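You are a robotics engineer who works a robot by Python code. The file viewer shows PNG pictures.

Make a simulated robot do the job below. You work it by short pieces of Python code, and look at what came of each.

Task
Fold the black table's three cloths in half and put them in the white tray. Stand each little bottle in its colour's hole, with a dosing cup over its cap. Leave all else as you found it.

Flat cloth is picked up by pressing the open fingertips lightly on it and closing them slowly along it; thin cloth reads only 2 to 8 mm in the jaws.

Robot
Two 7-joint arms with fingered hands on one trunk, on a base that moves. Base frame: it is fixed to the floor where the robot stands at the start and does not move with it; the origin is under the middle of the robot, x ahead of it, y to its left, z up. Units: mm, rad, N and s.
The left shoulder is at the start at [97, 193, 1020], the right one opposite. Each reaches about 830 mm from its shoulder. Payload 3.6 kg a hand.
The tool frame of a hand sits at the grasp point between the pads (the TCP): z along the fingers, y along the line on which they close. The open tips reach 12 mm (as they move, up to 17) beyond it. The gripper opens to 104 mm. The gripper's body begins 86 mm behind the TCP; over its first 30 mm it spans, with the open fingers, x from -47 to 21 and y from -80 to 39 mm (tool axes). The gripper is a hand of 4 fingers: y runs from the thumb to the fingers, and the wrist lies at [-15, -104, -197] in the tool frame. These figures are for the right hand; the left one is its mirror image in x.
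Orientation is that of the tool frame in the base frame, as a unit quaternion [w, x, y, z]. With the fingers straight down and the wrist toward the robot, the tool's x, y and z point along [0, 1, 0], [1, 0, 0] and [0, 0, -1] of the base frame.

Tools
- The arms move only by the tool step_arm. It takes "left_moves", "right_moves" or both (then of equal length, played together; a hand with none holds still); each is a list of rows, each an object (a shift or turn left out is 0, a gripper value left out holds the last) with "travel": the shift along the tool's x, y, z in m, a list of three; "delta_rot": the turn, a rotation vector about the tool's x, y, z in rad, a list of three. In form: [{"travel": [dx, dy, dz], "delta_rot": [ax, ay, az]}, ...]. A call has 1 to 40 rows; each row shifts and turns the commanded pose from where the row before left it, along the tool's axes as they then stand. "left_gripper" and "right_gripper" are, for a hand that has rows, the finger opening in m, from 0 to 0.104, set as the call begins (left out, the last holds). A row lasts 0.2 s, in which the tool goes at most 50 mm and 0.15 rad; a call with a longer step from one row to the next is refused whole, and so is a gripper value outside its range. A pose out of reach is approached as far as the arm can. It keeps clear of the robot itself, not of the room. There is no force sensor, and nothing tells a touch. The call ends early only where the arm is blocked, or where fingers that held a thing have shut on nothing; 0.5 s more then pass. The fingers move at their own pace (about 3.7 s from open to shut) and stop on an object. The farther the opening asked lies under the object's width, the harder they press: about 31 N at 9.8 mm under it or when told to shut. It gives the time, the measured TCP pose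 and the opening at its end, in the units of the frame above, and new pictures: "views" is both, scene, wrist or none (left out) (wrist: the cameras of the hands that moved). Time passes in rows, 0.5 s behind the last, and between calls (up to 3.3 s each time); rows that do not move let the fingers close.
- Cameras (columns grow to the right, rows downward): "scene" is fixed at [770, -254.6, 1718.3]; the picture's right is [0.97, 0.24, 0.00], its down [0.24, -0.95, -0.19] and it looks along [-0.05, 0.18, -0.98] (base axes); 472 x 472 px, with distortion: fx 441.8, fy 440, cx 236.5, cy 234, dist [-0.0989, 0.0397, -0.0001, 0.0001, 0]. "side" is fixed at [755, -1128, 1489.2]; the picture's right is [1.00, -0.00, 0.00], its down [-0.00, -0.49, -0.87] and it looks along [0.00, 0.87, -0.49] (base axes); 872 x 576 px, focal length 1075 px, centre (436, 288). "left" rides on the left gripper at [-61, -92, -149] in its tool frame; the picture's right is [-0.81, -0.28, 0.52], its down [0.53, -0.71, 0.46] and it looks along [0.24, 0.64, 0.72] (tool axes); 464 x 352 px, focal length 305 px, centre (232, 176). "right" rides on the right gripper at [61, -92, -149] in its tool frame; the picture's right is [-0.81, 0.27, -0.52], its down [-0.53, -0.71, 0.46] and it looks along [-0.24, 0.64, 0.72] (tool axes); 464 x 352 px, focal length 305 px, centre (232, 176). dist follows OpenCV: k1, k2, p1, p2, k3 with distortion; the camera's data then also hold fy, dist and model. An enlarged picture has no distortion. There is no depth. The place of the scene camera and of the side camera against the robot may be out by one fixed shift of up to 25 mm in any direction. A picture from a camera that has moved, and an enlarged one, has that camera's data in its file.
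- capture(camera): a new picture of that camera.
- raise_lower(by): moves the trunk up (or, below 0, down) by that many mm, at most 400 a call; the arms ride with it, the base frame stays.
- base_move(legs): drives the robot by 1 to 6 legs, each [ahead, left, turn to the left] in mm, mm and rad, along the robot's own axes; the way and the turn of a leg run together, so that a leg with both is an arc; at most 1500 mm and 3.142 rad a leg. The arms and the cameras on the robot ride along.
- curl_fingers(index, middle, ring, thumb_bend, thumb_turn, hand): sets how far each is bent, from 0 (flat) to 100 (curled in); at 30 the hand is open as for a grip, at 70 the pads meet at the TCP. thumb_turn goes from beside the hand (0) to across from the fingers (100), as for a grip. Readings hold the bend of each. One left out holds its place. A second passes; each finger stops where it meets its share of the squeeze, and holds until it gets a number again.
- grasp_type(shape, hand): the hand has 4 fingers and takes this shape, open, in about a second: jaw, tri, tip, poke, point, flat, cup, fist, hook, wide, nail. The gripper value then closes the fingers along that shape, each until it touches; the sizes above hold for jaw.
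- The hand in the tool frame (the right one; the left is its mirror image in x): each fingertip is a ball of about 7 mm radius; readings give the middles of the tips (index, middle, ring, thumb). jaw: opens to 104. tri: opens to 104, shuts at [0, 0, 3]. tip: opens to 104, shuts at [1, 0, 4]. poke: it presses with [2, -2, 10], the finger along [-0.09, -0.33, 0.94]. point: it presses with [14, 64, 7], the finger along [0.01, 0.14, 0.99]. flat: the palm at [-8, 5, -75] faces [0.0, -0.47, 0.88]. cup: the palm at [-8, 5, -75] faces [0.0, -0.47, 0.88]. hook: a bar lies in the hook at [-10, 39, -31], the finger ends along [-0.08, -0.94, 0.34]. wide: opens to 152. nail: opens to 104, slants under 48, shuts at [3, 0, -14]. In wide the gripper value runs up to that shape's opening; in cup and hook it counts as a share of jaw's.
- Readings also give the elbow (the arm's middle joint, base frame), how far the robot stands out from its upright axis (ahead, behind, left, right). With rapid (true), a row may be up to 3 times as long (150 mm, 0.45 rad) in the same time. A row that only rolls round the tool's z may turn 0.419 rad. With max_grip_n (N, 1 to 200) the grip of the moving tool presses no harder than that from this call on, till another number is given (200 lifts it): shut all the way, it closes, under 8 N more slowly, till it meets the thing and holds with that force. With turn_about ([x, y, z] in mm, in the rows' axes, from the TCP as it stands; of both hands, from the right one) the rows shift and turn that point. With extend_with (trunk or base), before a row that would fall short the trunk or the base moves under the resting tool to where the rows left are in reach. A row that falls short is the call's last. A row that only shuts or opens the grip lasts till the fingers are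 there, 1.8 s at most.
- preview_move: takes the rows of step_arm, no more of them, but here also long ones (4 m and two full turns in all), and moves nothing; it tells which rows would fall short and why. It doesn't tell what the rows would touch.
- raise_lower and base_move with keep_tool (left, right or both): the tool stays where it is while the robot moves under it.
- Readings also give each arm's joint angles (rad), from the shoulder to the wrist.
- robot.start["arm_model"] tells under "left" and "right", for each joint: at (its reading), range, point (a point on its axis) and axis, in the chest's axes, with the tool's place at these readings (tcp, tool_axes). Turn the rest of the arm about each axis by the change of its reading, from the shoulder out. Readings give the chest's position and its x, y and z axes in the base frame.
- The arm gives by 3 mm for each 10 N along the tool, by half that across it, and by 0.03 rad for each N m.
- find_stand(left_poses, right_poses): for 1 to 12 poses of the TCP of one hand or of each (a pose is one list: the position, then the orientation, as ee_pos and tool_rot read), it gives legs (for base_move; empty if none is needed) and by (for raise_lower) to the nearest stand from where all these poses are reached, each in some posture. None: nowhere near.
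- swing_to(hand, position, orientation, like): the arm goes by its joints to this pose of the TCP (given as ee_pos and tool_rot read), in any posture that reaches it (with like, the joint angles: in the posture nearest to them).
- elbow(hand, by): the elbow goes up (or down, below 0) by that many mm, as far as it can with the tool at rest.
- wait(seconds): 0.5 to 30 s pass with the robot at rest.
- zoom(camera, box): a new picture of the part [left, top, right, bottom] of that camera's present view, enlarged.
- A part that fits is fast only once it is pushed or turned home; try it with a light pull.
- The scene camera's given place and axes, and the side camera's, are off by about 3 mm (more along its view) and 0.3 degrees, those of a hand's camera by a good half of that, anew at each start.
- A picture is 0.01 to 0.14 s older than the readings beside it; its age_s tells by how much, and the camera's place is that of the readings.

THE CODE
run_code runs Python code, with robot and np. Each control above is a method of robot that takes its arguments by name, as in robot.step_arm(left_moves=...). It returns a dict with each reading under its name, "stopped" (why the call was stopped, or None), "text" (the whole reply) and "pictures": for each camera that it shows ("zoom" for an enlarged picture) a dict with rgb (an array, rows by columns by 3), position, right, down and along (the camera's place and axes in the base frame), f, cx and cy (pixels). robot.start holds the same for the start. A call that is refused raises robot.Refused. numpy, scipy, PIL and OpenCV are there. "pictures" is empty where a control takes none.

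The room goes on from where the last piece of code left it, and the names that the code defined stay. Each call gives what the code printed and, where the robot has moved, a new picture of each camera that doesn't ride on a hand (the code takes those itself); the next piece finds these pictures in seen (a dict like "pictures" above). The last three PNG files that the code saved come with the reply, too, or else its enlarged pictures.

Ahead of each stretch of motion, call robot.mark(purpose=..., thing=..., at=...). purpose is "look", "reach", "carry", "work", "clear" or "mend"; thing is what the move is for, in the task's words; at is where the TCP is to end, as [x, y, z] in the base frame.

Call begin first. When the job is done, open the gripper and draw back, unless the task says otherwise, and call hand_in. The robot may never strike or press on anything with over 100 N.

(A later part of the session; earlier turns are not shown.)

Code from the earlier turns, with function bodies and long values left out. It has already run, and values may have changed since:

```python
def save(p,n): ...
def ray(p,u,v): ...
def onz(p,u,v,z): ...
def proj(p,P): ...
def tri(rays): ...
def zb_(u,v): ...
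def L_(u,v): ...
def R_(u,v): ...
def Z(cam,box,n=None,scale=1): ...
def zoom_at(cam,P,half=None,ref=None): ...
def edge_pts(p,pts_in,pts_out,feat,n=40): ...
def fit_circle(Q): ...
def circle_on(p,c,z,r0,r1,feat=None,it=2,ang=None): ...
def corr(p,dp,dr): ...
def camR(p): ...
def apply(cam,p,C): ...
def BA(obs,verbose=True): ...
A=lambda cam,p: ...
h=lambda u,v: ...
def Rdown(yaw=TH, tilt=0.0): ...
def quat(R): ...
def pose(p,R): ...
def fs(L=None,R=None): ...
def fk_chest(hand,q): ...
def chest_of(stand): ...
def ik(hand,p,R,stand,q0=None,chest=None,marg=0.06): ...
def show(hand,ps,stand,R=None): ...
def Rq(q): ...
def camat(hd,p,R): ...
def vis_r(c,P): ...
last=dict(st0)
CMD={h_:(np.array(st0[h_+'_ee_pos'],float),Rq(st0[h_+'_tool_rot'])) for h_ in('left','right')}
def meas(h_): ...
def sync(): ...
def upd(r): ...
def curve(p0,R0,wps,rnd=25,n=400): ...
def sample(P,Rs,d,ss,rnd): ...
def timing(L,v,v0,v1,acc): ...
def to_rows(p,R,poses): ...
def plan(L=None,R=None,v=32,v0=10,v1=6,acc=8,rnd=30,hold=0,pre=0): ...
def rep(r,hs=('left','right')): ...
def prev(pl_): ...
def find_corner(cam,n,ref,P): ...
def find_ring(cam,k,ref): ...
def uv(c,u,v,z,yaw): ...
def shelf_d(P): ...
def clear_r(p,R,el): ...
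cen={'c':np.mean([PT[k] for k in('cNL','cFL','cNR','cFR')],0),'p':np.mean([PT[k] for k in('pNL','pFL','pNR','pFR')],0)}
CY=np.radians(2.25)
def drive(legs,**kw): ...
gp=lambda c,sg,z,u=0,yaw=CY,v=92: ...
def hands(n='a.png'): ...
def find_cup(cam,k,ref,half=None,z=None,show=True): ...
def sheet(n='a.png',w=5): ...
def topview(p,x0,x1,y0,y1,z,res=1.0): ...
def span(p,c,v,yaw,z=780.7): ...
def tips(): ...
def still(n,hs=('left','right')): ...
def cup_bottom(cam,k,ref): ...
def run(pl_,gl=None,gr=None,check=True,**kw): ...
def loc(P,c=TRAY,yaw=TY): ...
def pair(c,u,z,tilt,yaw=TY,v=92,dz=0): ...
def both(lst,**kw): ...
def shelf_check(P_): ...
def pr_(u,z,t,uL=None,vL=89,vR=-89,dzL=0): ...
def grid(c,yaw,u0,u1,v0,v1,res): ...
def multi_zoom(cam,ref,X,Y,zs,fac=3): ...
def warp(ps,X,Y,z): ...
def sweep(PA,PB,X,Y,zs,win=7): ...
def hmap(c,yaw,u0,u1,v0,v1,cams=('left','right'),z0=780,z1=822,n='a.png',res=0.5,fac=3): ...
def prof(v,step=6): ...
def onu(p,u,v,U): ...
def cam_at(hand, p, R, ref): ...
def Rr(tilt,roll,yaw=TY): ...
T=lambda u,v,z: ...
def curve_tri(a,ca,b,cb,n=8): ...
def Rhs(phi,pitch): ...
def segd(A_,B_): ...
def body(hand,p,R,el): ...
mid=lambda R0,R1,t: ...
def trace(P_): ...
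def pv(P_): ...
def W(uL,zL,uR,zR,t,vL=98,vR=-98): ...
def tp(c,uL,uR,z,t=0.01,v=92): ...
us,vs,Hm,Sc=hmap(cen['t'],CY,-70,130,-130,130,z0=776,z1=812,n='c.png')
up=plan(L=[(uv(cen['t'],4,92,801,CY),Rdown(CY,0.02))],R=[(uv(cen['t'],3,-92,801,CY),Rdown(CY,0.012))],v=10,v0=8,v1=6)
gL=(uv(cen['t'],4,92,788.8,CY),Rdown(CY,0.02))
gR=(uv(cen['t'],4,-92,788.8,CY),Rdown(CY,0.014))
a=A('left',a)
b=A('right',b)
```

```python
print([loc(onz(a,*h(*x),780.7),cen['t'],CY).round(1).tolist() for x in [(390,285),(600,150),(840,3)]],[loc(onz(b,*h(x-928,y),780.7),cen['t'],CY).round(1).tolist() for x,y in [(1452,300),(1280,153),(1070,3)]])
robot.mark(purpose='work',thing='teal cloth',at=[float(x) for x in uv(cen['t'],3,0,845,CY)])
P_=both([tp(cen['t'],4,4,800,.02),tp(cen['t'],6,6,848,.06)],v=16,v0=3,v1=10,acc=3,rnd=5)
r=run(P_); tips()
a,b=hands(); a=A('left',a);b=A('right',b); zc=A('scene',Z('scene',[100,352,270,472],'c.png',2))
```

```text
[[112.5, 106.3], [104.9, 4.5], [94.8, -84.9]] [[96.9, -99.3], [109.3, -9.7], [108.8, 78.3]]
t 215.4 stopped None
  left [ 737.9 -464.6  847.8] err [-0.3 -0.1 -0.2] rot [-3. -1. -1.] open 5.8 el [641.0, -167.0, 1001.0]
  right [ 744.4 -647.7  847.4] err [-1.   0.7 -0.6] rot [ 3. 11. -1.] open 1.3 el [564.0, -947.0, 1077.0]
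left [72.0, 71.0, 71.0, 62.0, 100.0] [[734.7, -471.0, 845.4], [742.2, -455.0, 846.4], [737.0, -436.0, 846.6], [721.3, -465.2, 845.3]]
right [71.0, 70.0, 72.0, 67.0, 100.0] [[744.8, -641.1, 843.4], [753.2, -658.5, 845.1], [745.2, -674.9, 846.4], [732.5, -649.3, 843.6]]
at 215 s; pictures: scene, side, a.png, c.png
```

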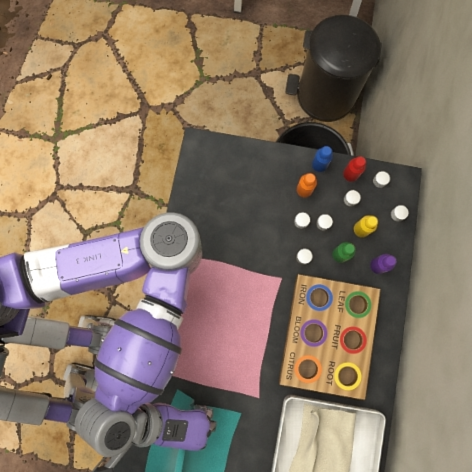

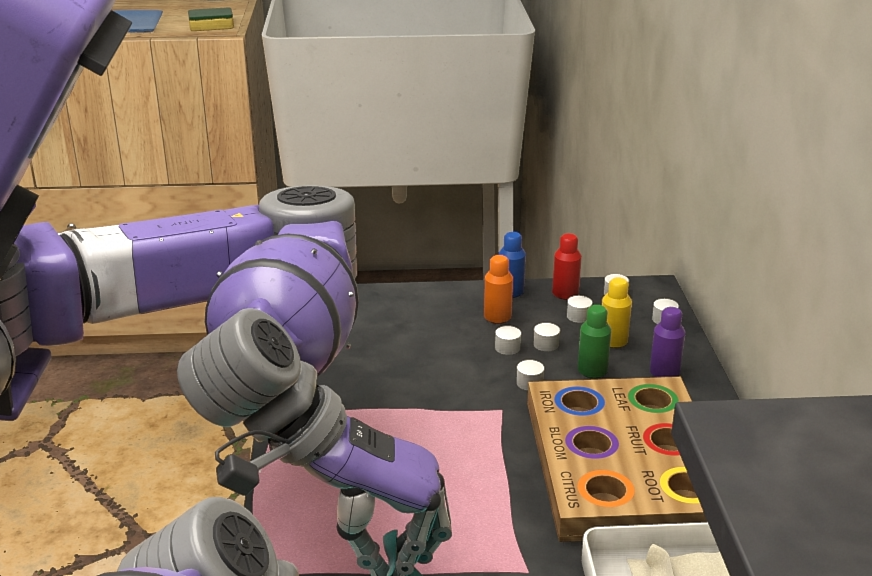

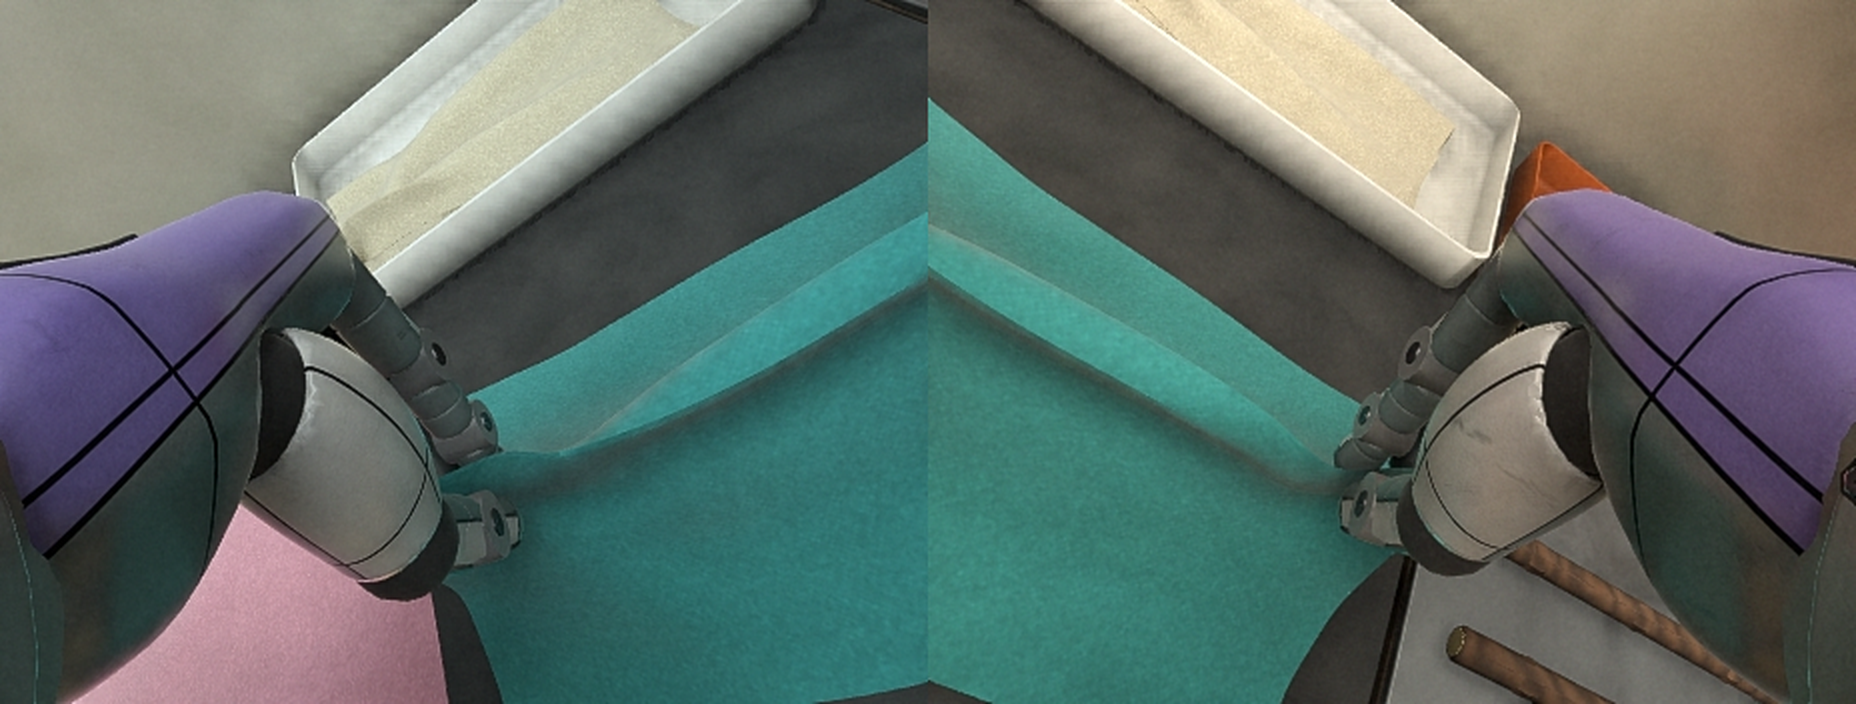

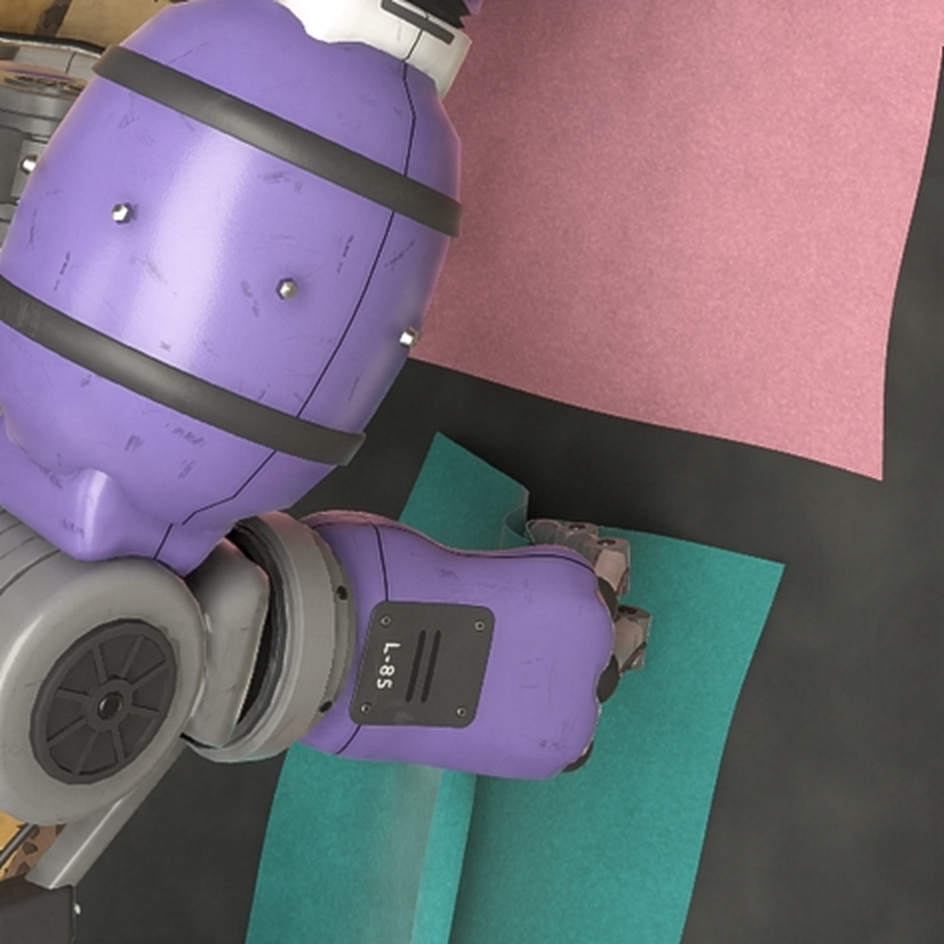

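```python
lt=lambda P:loc(P,cen['t'],CY).round(0).tolist()
print([lt(onz(zc,*h(*x),780.7)) for x in [(437,432),(784,563),(285,765),(720,750),(247,940),(686,940)]])
print('far',[lt(onz(a,*h(*x),780.7)) for x in [(475,392),(700,280),(925,143)]],[lt(onz(b,*h(x-928,y),780.7)) for x,y in [(930,98),(1150,262),(1355,402)]])
print('near',[lt(onz(a,*h(*x),780.7)) for x in [(820,702),(925,683)]],[lt(onz(b,*h(x-928,y),780.7)) for x,y in [(930,681),(990,702)]])
us,vs,Hm,Sc=hmap(cen['t'],CY,-70,130,-130,130,z0=776,z1=870,n='c.png')
for v in (25,0,-25):
    i=np.argmin(abs(vs-v)); print(v,[(int(us[j]),int(Hm[i,j])) for j in range(20,280,10) if Sc[i,j]>0.35])
```

```text
[[-45.0, 136.0], [91.0, 117.0], [-73.0, 12.0], [81.0, 49.0], [-73.0, -48.0], [82.0, -16.0]]
far [[92.0, 108.0], [77.0, -2.0], [76.0, -95.0]] [[93.0, 111.0], [81.0, 10.0], [75.0, -96.0]]
near [[-68.0, 44.0], [-73.0, 20.0]] [[-74.0, -17.0], [-73.0, -32.0]]
25 [(-20, 815), (-15, 814), (-10, 843), (-5, 850), (0, 850), (5, 846), (10, 837), (15, 832), (20, 823), (25, 817), (30, 838), (35, 838), (40, 825), (45, 822), (50, 816), (55, 782), (60, 781), (65, 781)]
0 [(-35, 791), (-30, 869), (-25, 869), (-20, 862), (-15, 848), (-10, 848), (-5, 834), (0, 826), (5, 819), (10, 810), (15, 797), (20, 791), (25, 783), (30, 776), (35, 804), (40, 827), (45, 821), (50, 782), (55, 781), (60, 781), (65, 780)]
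-25 [(-10, 839), (-5, 833), (0, 824), (5, 818), (10, 808), (15, 796), (20, 792), (25, 780), (30, 776), (35, 803), (40, 797), (45, 788), (50, 782), (55, 781), (60, 781), (65, 780)]
at 215 s; pictures: c.png
```

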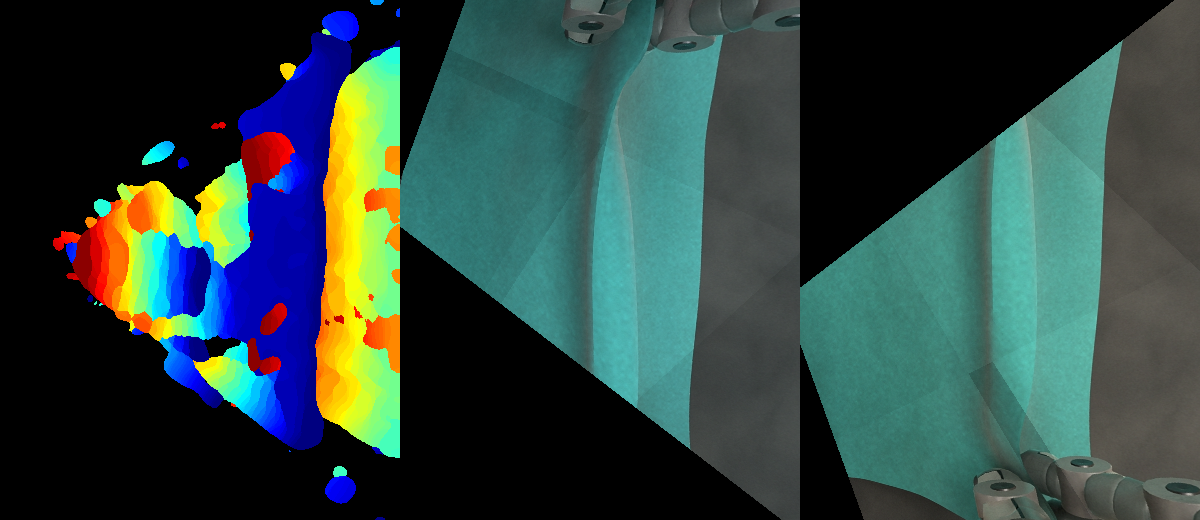

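```python
z1=A('scene',Z('scene',[168,382,228,442],'c.png',2)); z2=A('left',Z('left',[190,190,330,330],'a.png',2)); z3=A('right',Z('right',[130,190,270,330],'b.png',2))
print(last['left_fingertips'],last['right_fingertips'])
```

```text
[[-6.3, -3.6, 2.2], [9.4, 4.6, 1.7], [28.6, 0.1, 1.1], [0.0, -16.7, 1.5]] [[6.6, 0.5, 4.1], [-11.1, 8.3, 2.7], [-27.2, -0.3, 0.9], [-1.2, -12.1, 3.2]]
at 215 s; pictures: c.png, a.png, b.png
```

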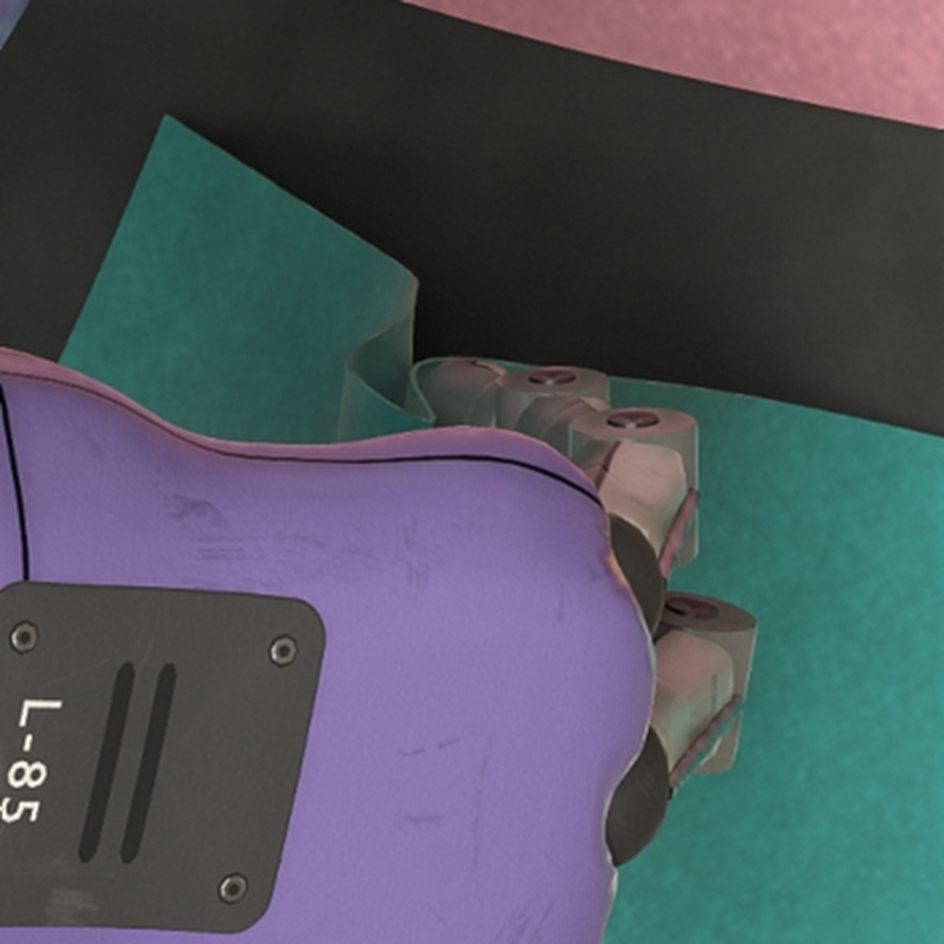

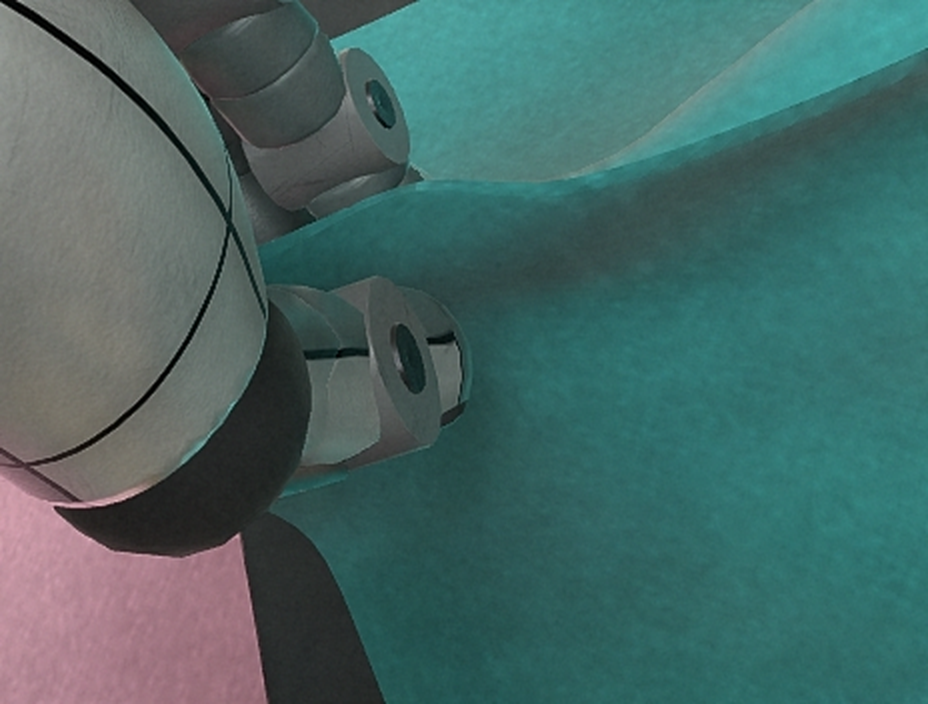

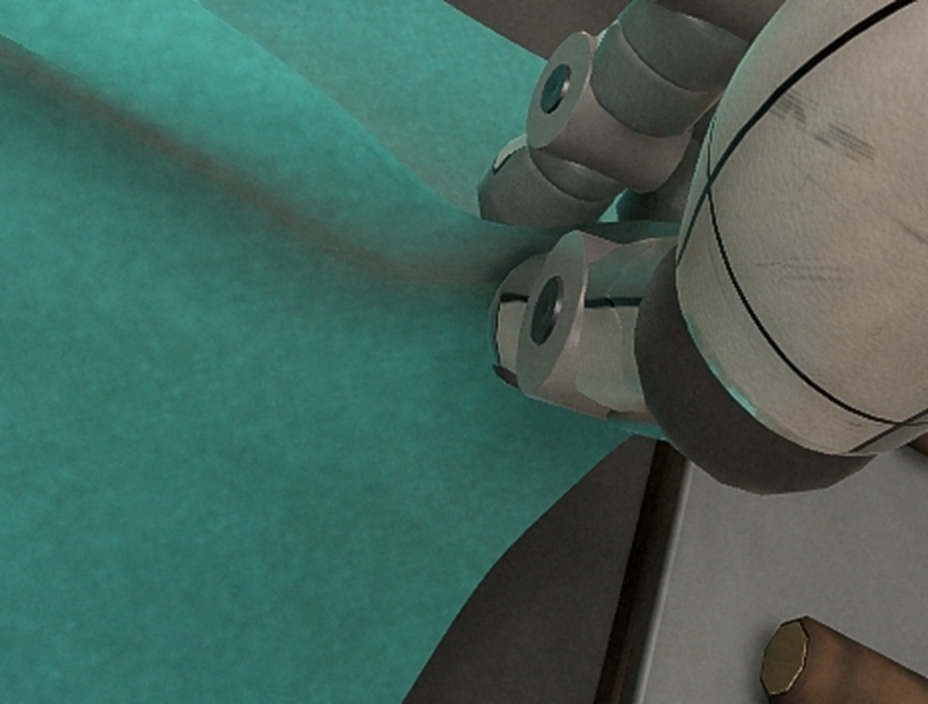

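```python
robot.mark(purpose='carry',thing='teal cloth',at=[float(x) for x in T(-55,3,815)])
def Q(u,z,t,v0=2,v=92): return W(u,z,u,z,t,v0+v,v0-v)
P_=both([tp(cen['t'],10,10,915,.2),Q(-170,950,.35,-12),Q(-75,958,.42)],v=26,v0=10,v1=8,acc=5,rnd=40)
print(shelf_check(P_))
r=run(P_); tips()
a,b=hands(); a=A('left',a);b=A('right',b); zc=A('scene',Z('scene',[262,372,362,472],'c.png',2)); zs=A('side',Z('side',[560,460,736,576],'b.png'))
```

```text
141.41894990913298
t 218.8 stopped None
  left [ 927.7 -433.5  956.9] err [ 0.2 -0.3 -1.1] rot [-6.  1.  1.] open 5.8 el [638.0, -164.0, 1054.0]
  right [ 938.2 -616.3  956.2] err [ 0.7  0.6 -1.8] rot [3. 4. 0.] open 0.0 el [615.0, -889.0, 1093.0]
left [72.0, 71.0, 71.0, 62.0, 100.0] [[925.7, -439.9, 953.5], [932.1, -423.8, 957.2], [926.7, -404.9, 955.8], [913.1, -434.4, 948.7]]
right [71.0, 70.0, 72.0, 68.0, 100.0] [[940.0, -609.6, 952.7], [947.2, -626.5, 956.3], [939.8, -643.5, 955.2], [929.6, -617.7, 948.2]]
at 220 s; pictures: scene, side, a.png, c.png, b.png
```

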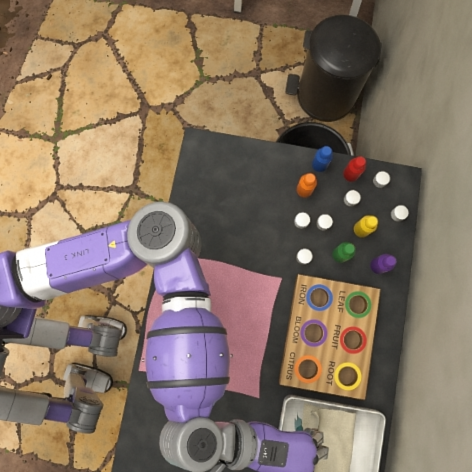

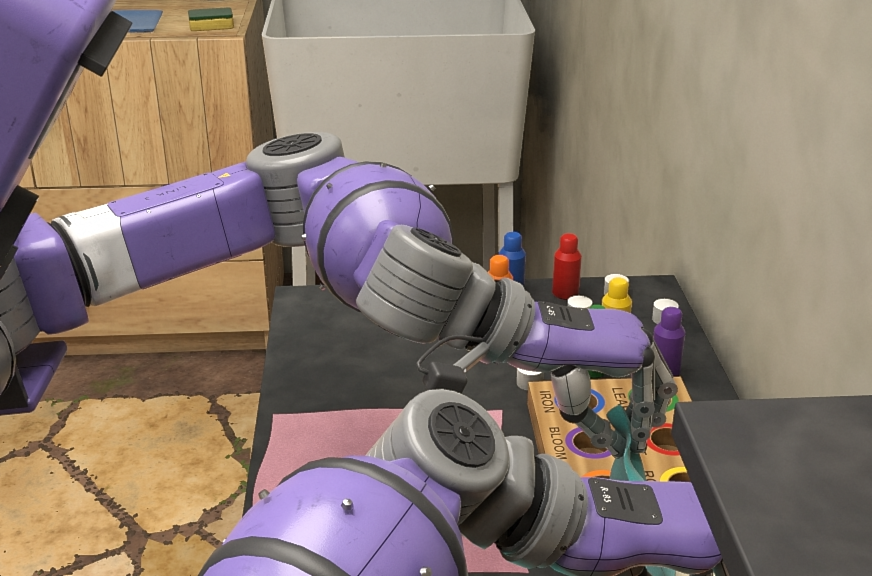

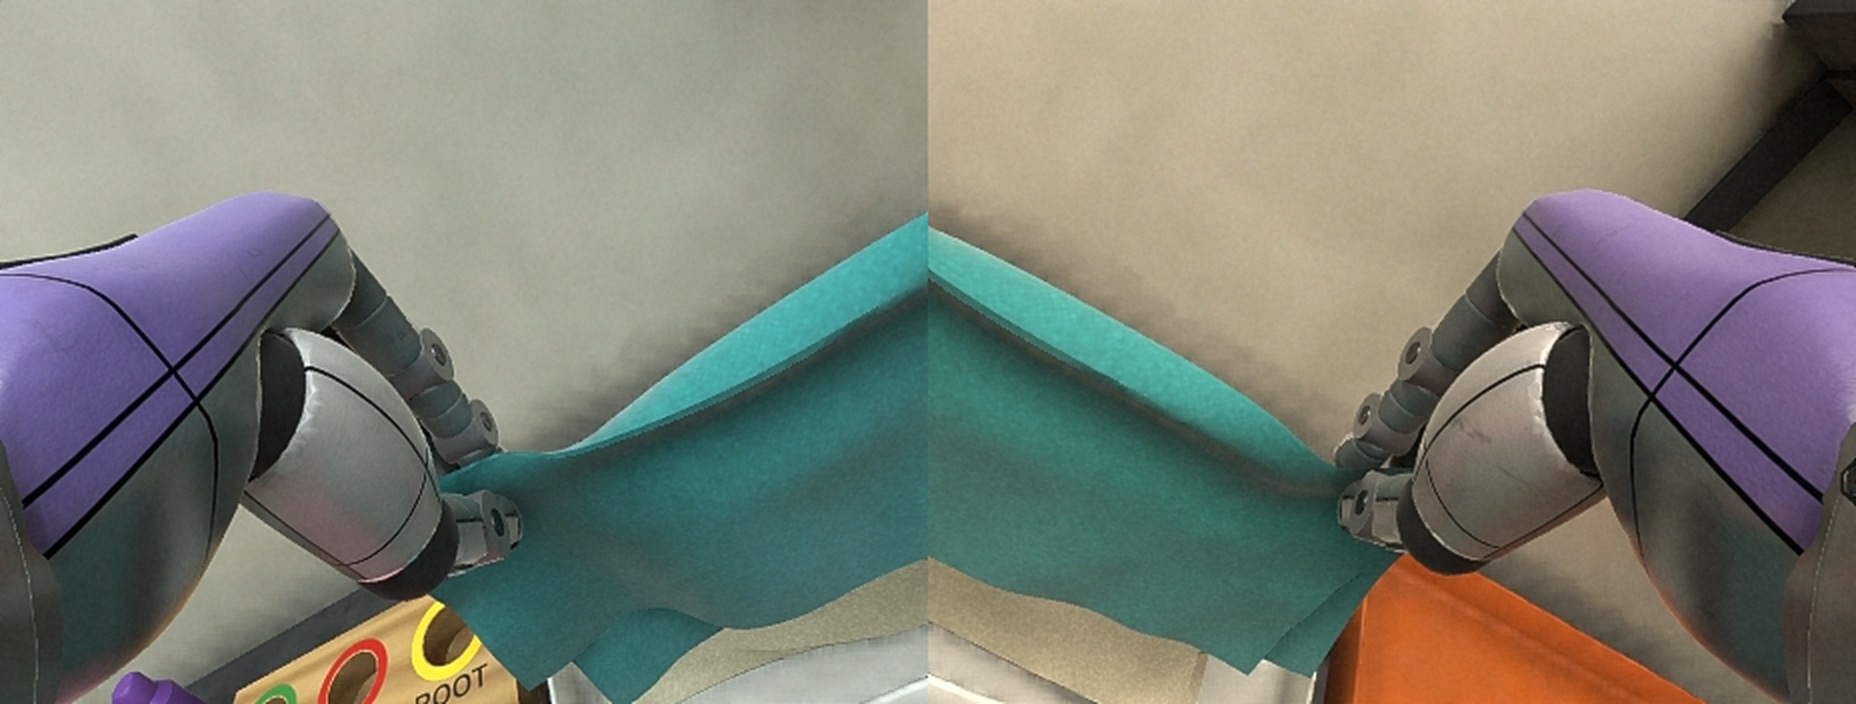

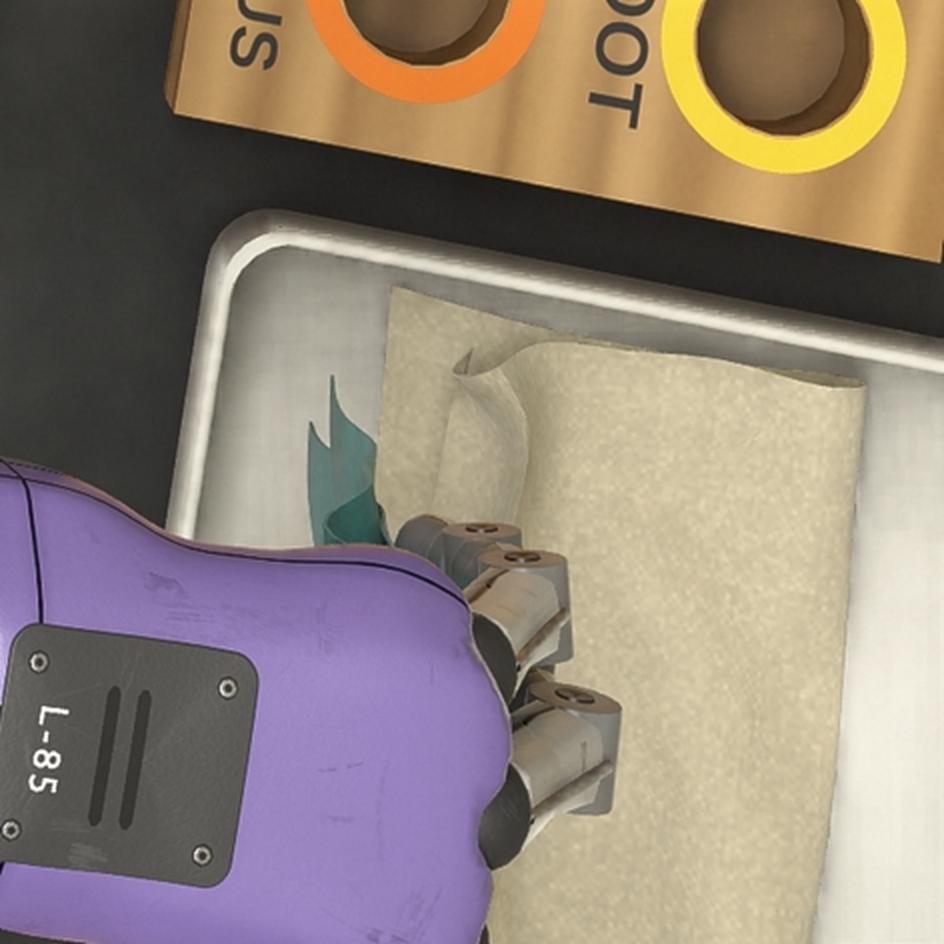

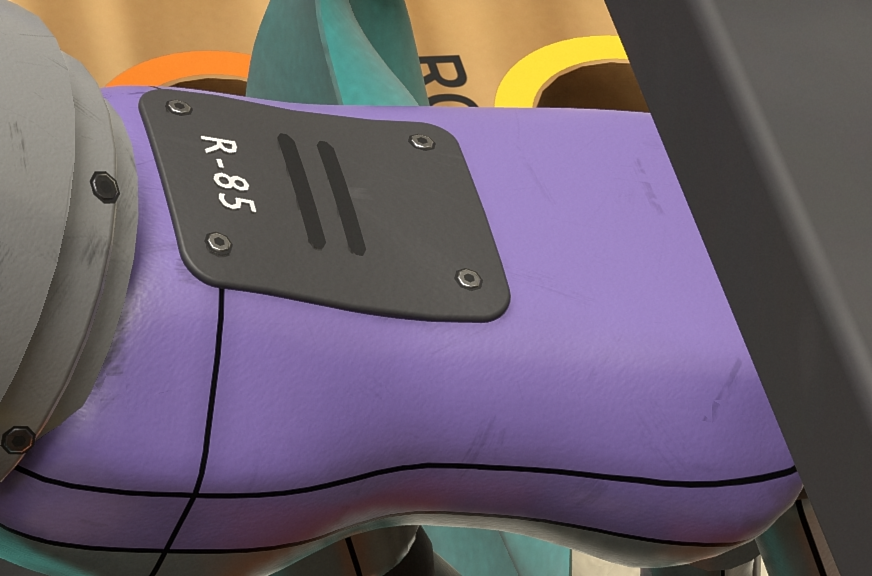

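```python
for nm,p1,p2 in [('near',(527,688),(310,422)),('far',(630,706),(332,375)),('x1',(527,688),(332,375)),('x2',(630,706),(310,422))]:
    P,e=tri([ray(a,*h(*p1)),ray(zc,*h(*p2))]); print(nm,loc(P).round(0),P[2].round(0),e)
for U in (-85,-75,-65,-55): print(U,onu(b,*h(1250-928,675),U).round(0),onu(b,*h(1312-928,678),U).round(0))
print(curve_tri(a,[h(*x) for x in [(780,622),(850,596),(925,560)]],b,[h(x-928,y) for x,y in [(930,558),(1000,590),(1100,612),(1250,675)]],4).round(0))
```

```text
near [-89. 126.] 881.0 [1.1, 1.1]
far [-70. 119.] 812.0 [4.6, 4.6]
x1 [-83. 133.] 871.0 [0.7, 0.7]
x2 [-77. 113.] 826.0 [2.4, 2.4]
-85 [ -85. -100.  862.] [ -85. -117.  875.]
-75 [ -75. -105.  848.] [ -75. -124.  861.]
-65 [ -65. -110.  833.] [ -65. -131.  847.]
-55 [ -55. -116.  818.] [ -55. -137.  834.]
[[-1869.  -111.  3604.     0.]
 [  284.    15.   275.     0.]
 [   30.    -5.   669.     0.]
 [  -42.   -14.   783.     0.]]
at 220 s; pictures: none, as the robot has not moved
```

```python
pL0,RL0=CMD['left']; pR0,RR0=CMD['right']
pL1,pR1=T(-100,66,915),T(-100,-4,1083); RL1=Rr(.3,-1.0); RR1=Rr(.68,0)
def swing(pL1,RL1,pR1,RR1,D,lift=0):
    pL0,RL0=CMD['left']; pR0,RR0=CMD['right']
    m0,m1=(pL0+pR0)/2,(pL1+pR1)/2; d0,d1=pL0-pR0,pL1-pR1; Lw,Rw=[],[]
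    for t in (0.25,0.5,0.75,1):
        d=d0*(1-t)+d1*t
        if t<1: d*=D/np.linalg.norm(d)
        m=m0+(m1-m0)*t+[0,0,lift*np.sin(np.pi*t)]
        Lw.append((m+d/2,mid(RL0,RL1,t))); Rw.append((m-d/2,mid(RR0,RR1,t)))
    return Lw,Rw
Lw,Rw=swing(pL1,RL1,pR1,RR1,182,12)
P_=plan(L=Lw,R=Rw,v=27,v0=8,v1=6,acc=5)
print([x[:2] for x in trace(P_)],shelf_check(P_),pv(P_))
robot.mark(purpose='mend',thing='teal cloth',at=[float(x) for x in pL1])
r=run(P_)
r=run(plan(L=[(T(-102,92,922),RL1)],v=10,v0=5,v1=5,pre=2),gl=64)
r=upd(robot.wait(seconds=1.5))
a,b=hands(); a=A('left',a);b=A('right',b); zc=A('scene',Z('scene',[250,372,350,472],'c.png',2)); zs=A('side',Z('side',[520,400,786,576],'b.png'))
```

```text
[(210, 142), (213, 146), (217, 152), (223, 159), (229, 167), (236, 175), (241, 181), (246, 185), (250, 189), (253, 192), (255, 194), (257, 196), (258, 197)] 126.86815614542793 every row is in reach
t 222.8 stopped None
  left [ 904.3 -462.9  914.9] err [ 0.2 -0.4 -0.1] rot [-2.  5. -1.] open 5.1 el [574.0, -97.0, 947.0]
  right [ 908.7 -532.2 1081.3] err [ 0.8  0.2 -1.7] rot [ 4.  4. -2.] open 0.0 el [626.0, -836.0, 1149.0]
t 225.2 stopped None
  left [ 900.6 -437.2  920.8] err [-0.1 -0.5 -1.2] rot [-1.  5. -2.] open 64.3 el [558.0, -79.0, 959.0]
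at 227 s; pictures: scene, side, a.png, c.png, b.png
```

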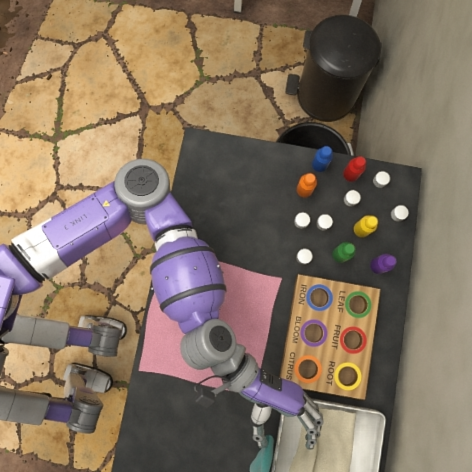

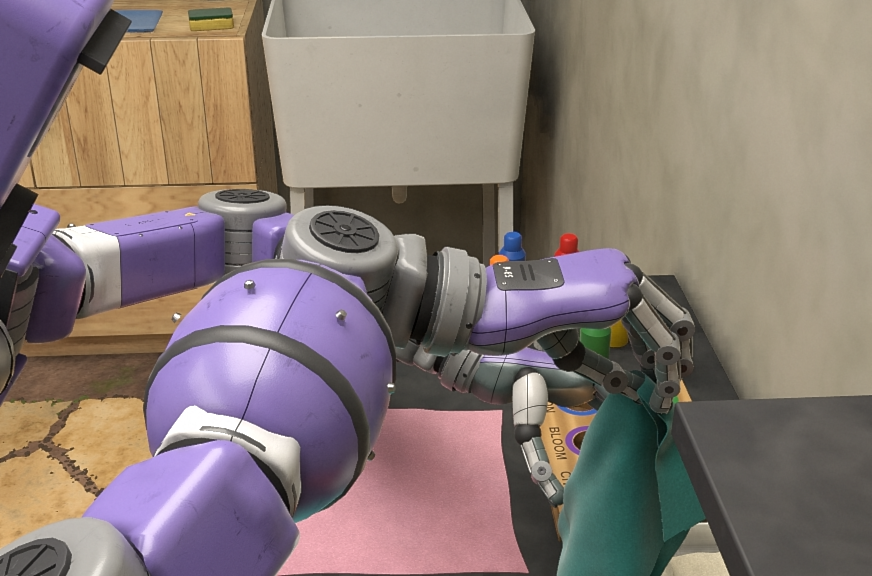

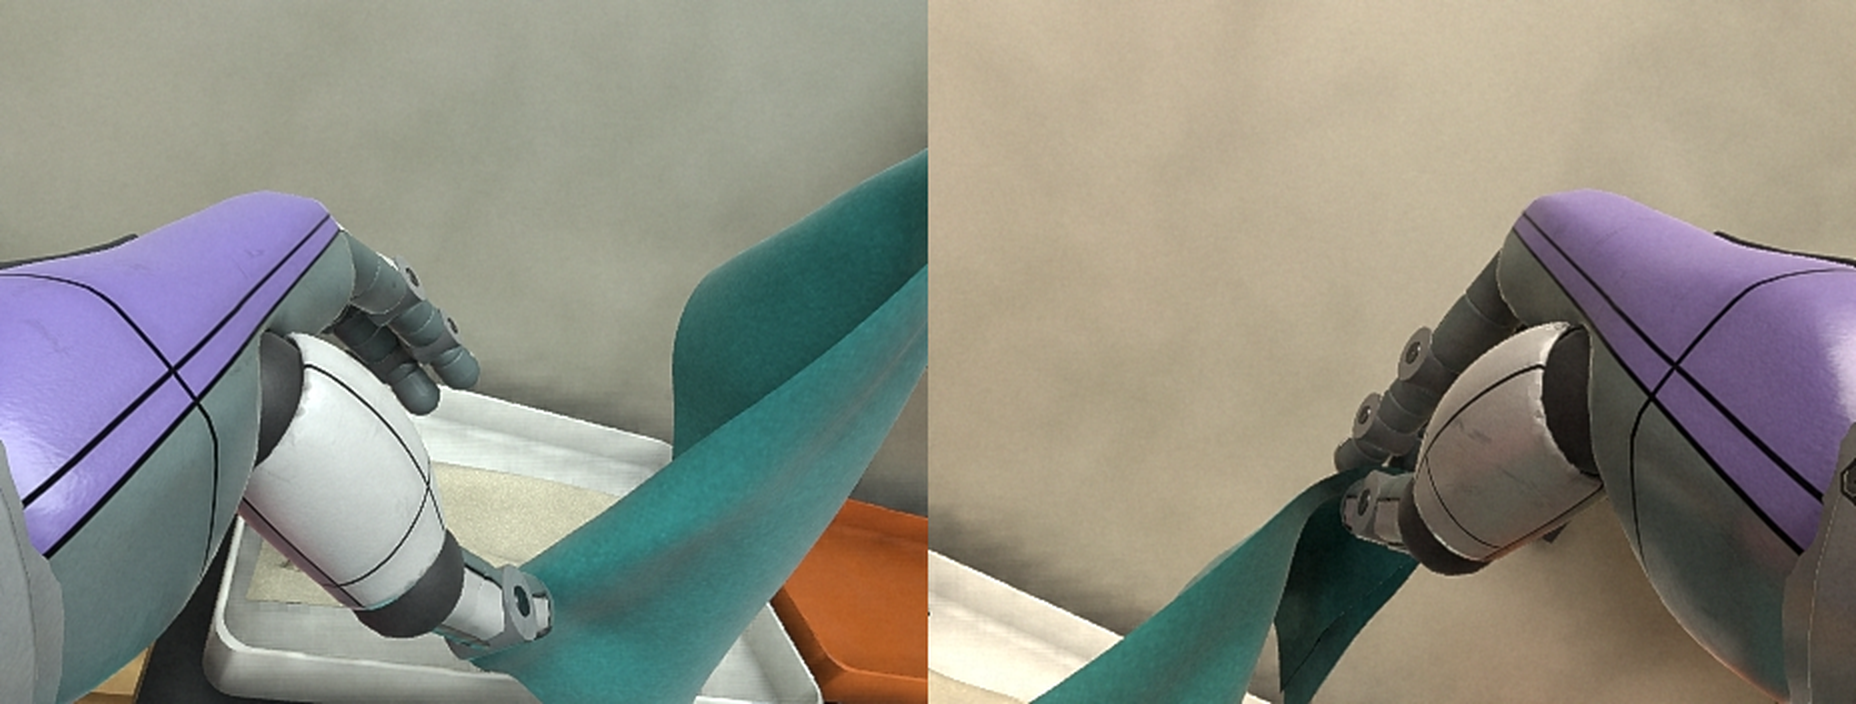

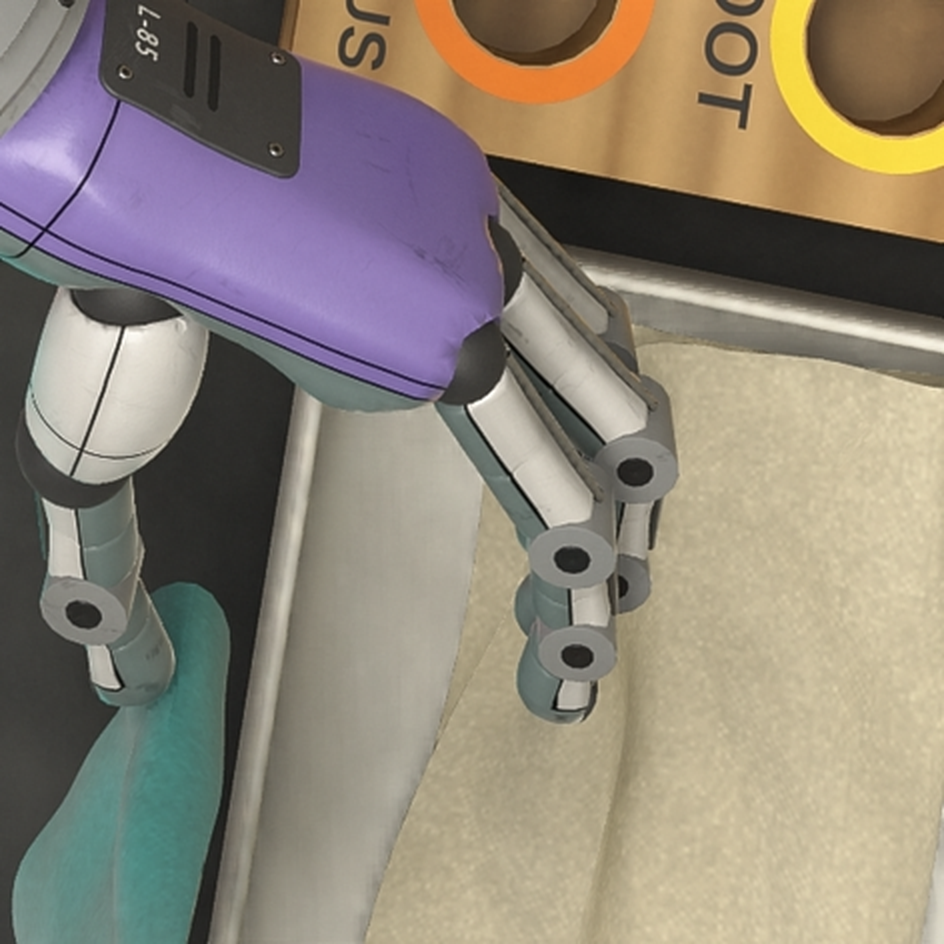

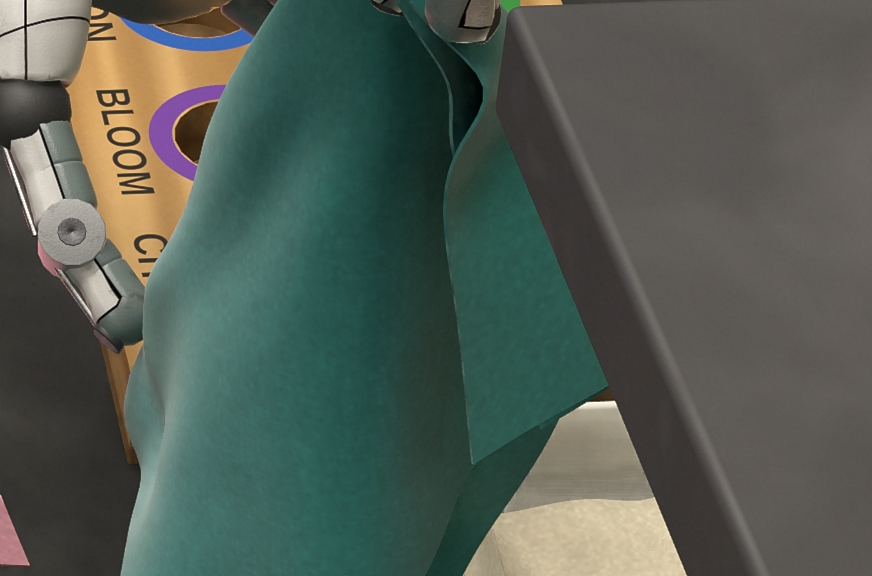

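```python
pR1=T(-125,135,1100); pL1=T(-185,275,925)
P_=plan(L=[(T(-135,165,925),RL1),(pL1,RL1)],R=[(T(-105,35,1088),RR1),(pR1,RR1)],v=24,v0=6,v1=4,acc=4)
print([x[:2] for x in trace(P_)],pv(P_))
robot.mark(purpose='look',thing='teal cloth',at=[float(x) for x in pR1])
r=run(P_)
r=upd(robot.wait(seconds=1.5))
a,b=hands(); a=A('left',a);b=A('right',b); zc=A('scene',Z('scene',[210,340,340,470],'c.png',2)); zs=A('side',Z('side',[420,310,820,576],'b.png'))
```

```text
[(272, 215), (274, 219), (278, 223), (283, 230), (289, 238), (294, 245), (299, 249), (302, 252), (305, 254), (308, 256), (310, 258), (311, 258), (311, 259)] every row is in reach
t 229.9 stopped None
  left [ 808.8 -258.2  924.5] err [ 0.9  0.2 -0.5] rot [ 0.  4. -1.] open 64.3 el [381.0, -9.0, 1026.0]
  right [ 876.4 -394.7 1098.4] err [ 1.   0.3 -1.6] rot [ 4.  4. -2.] open 0.3 el [644.0, -708.0, 1174.0]
at 231 s; pictures: scene, side, a.png, c.png, b.png
```

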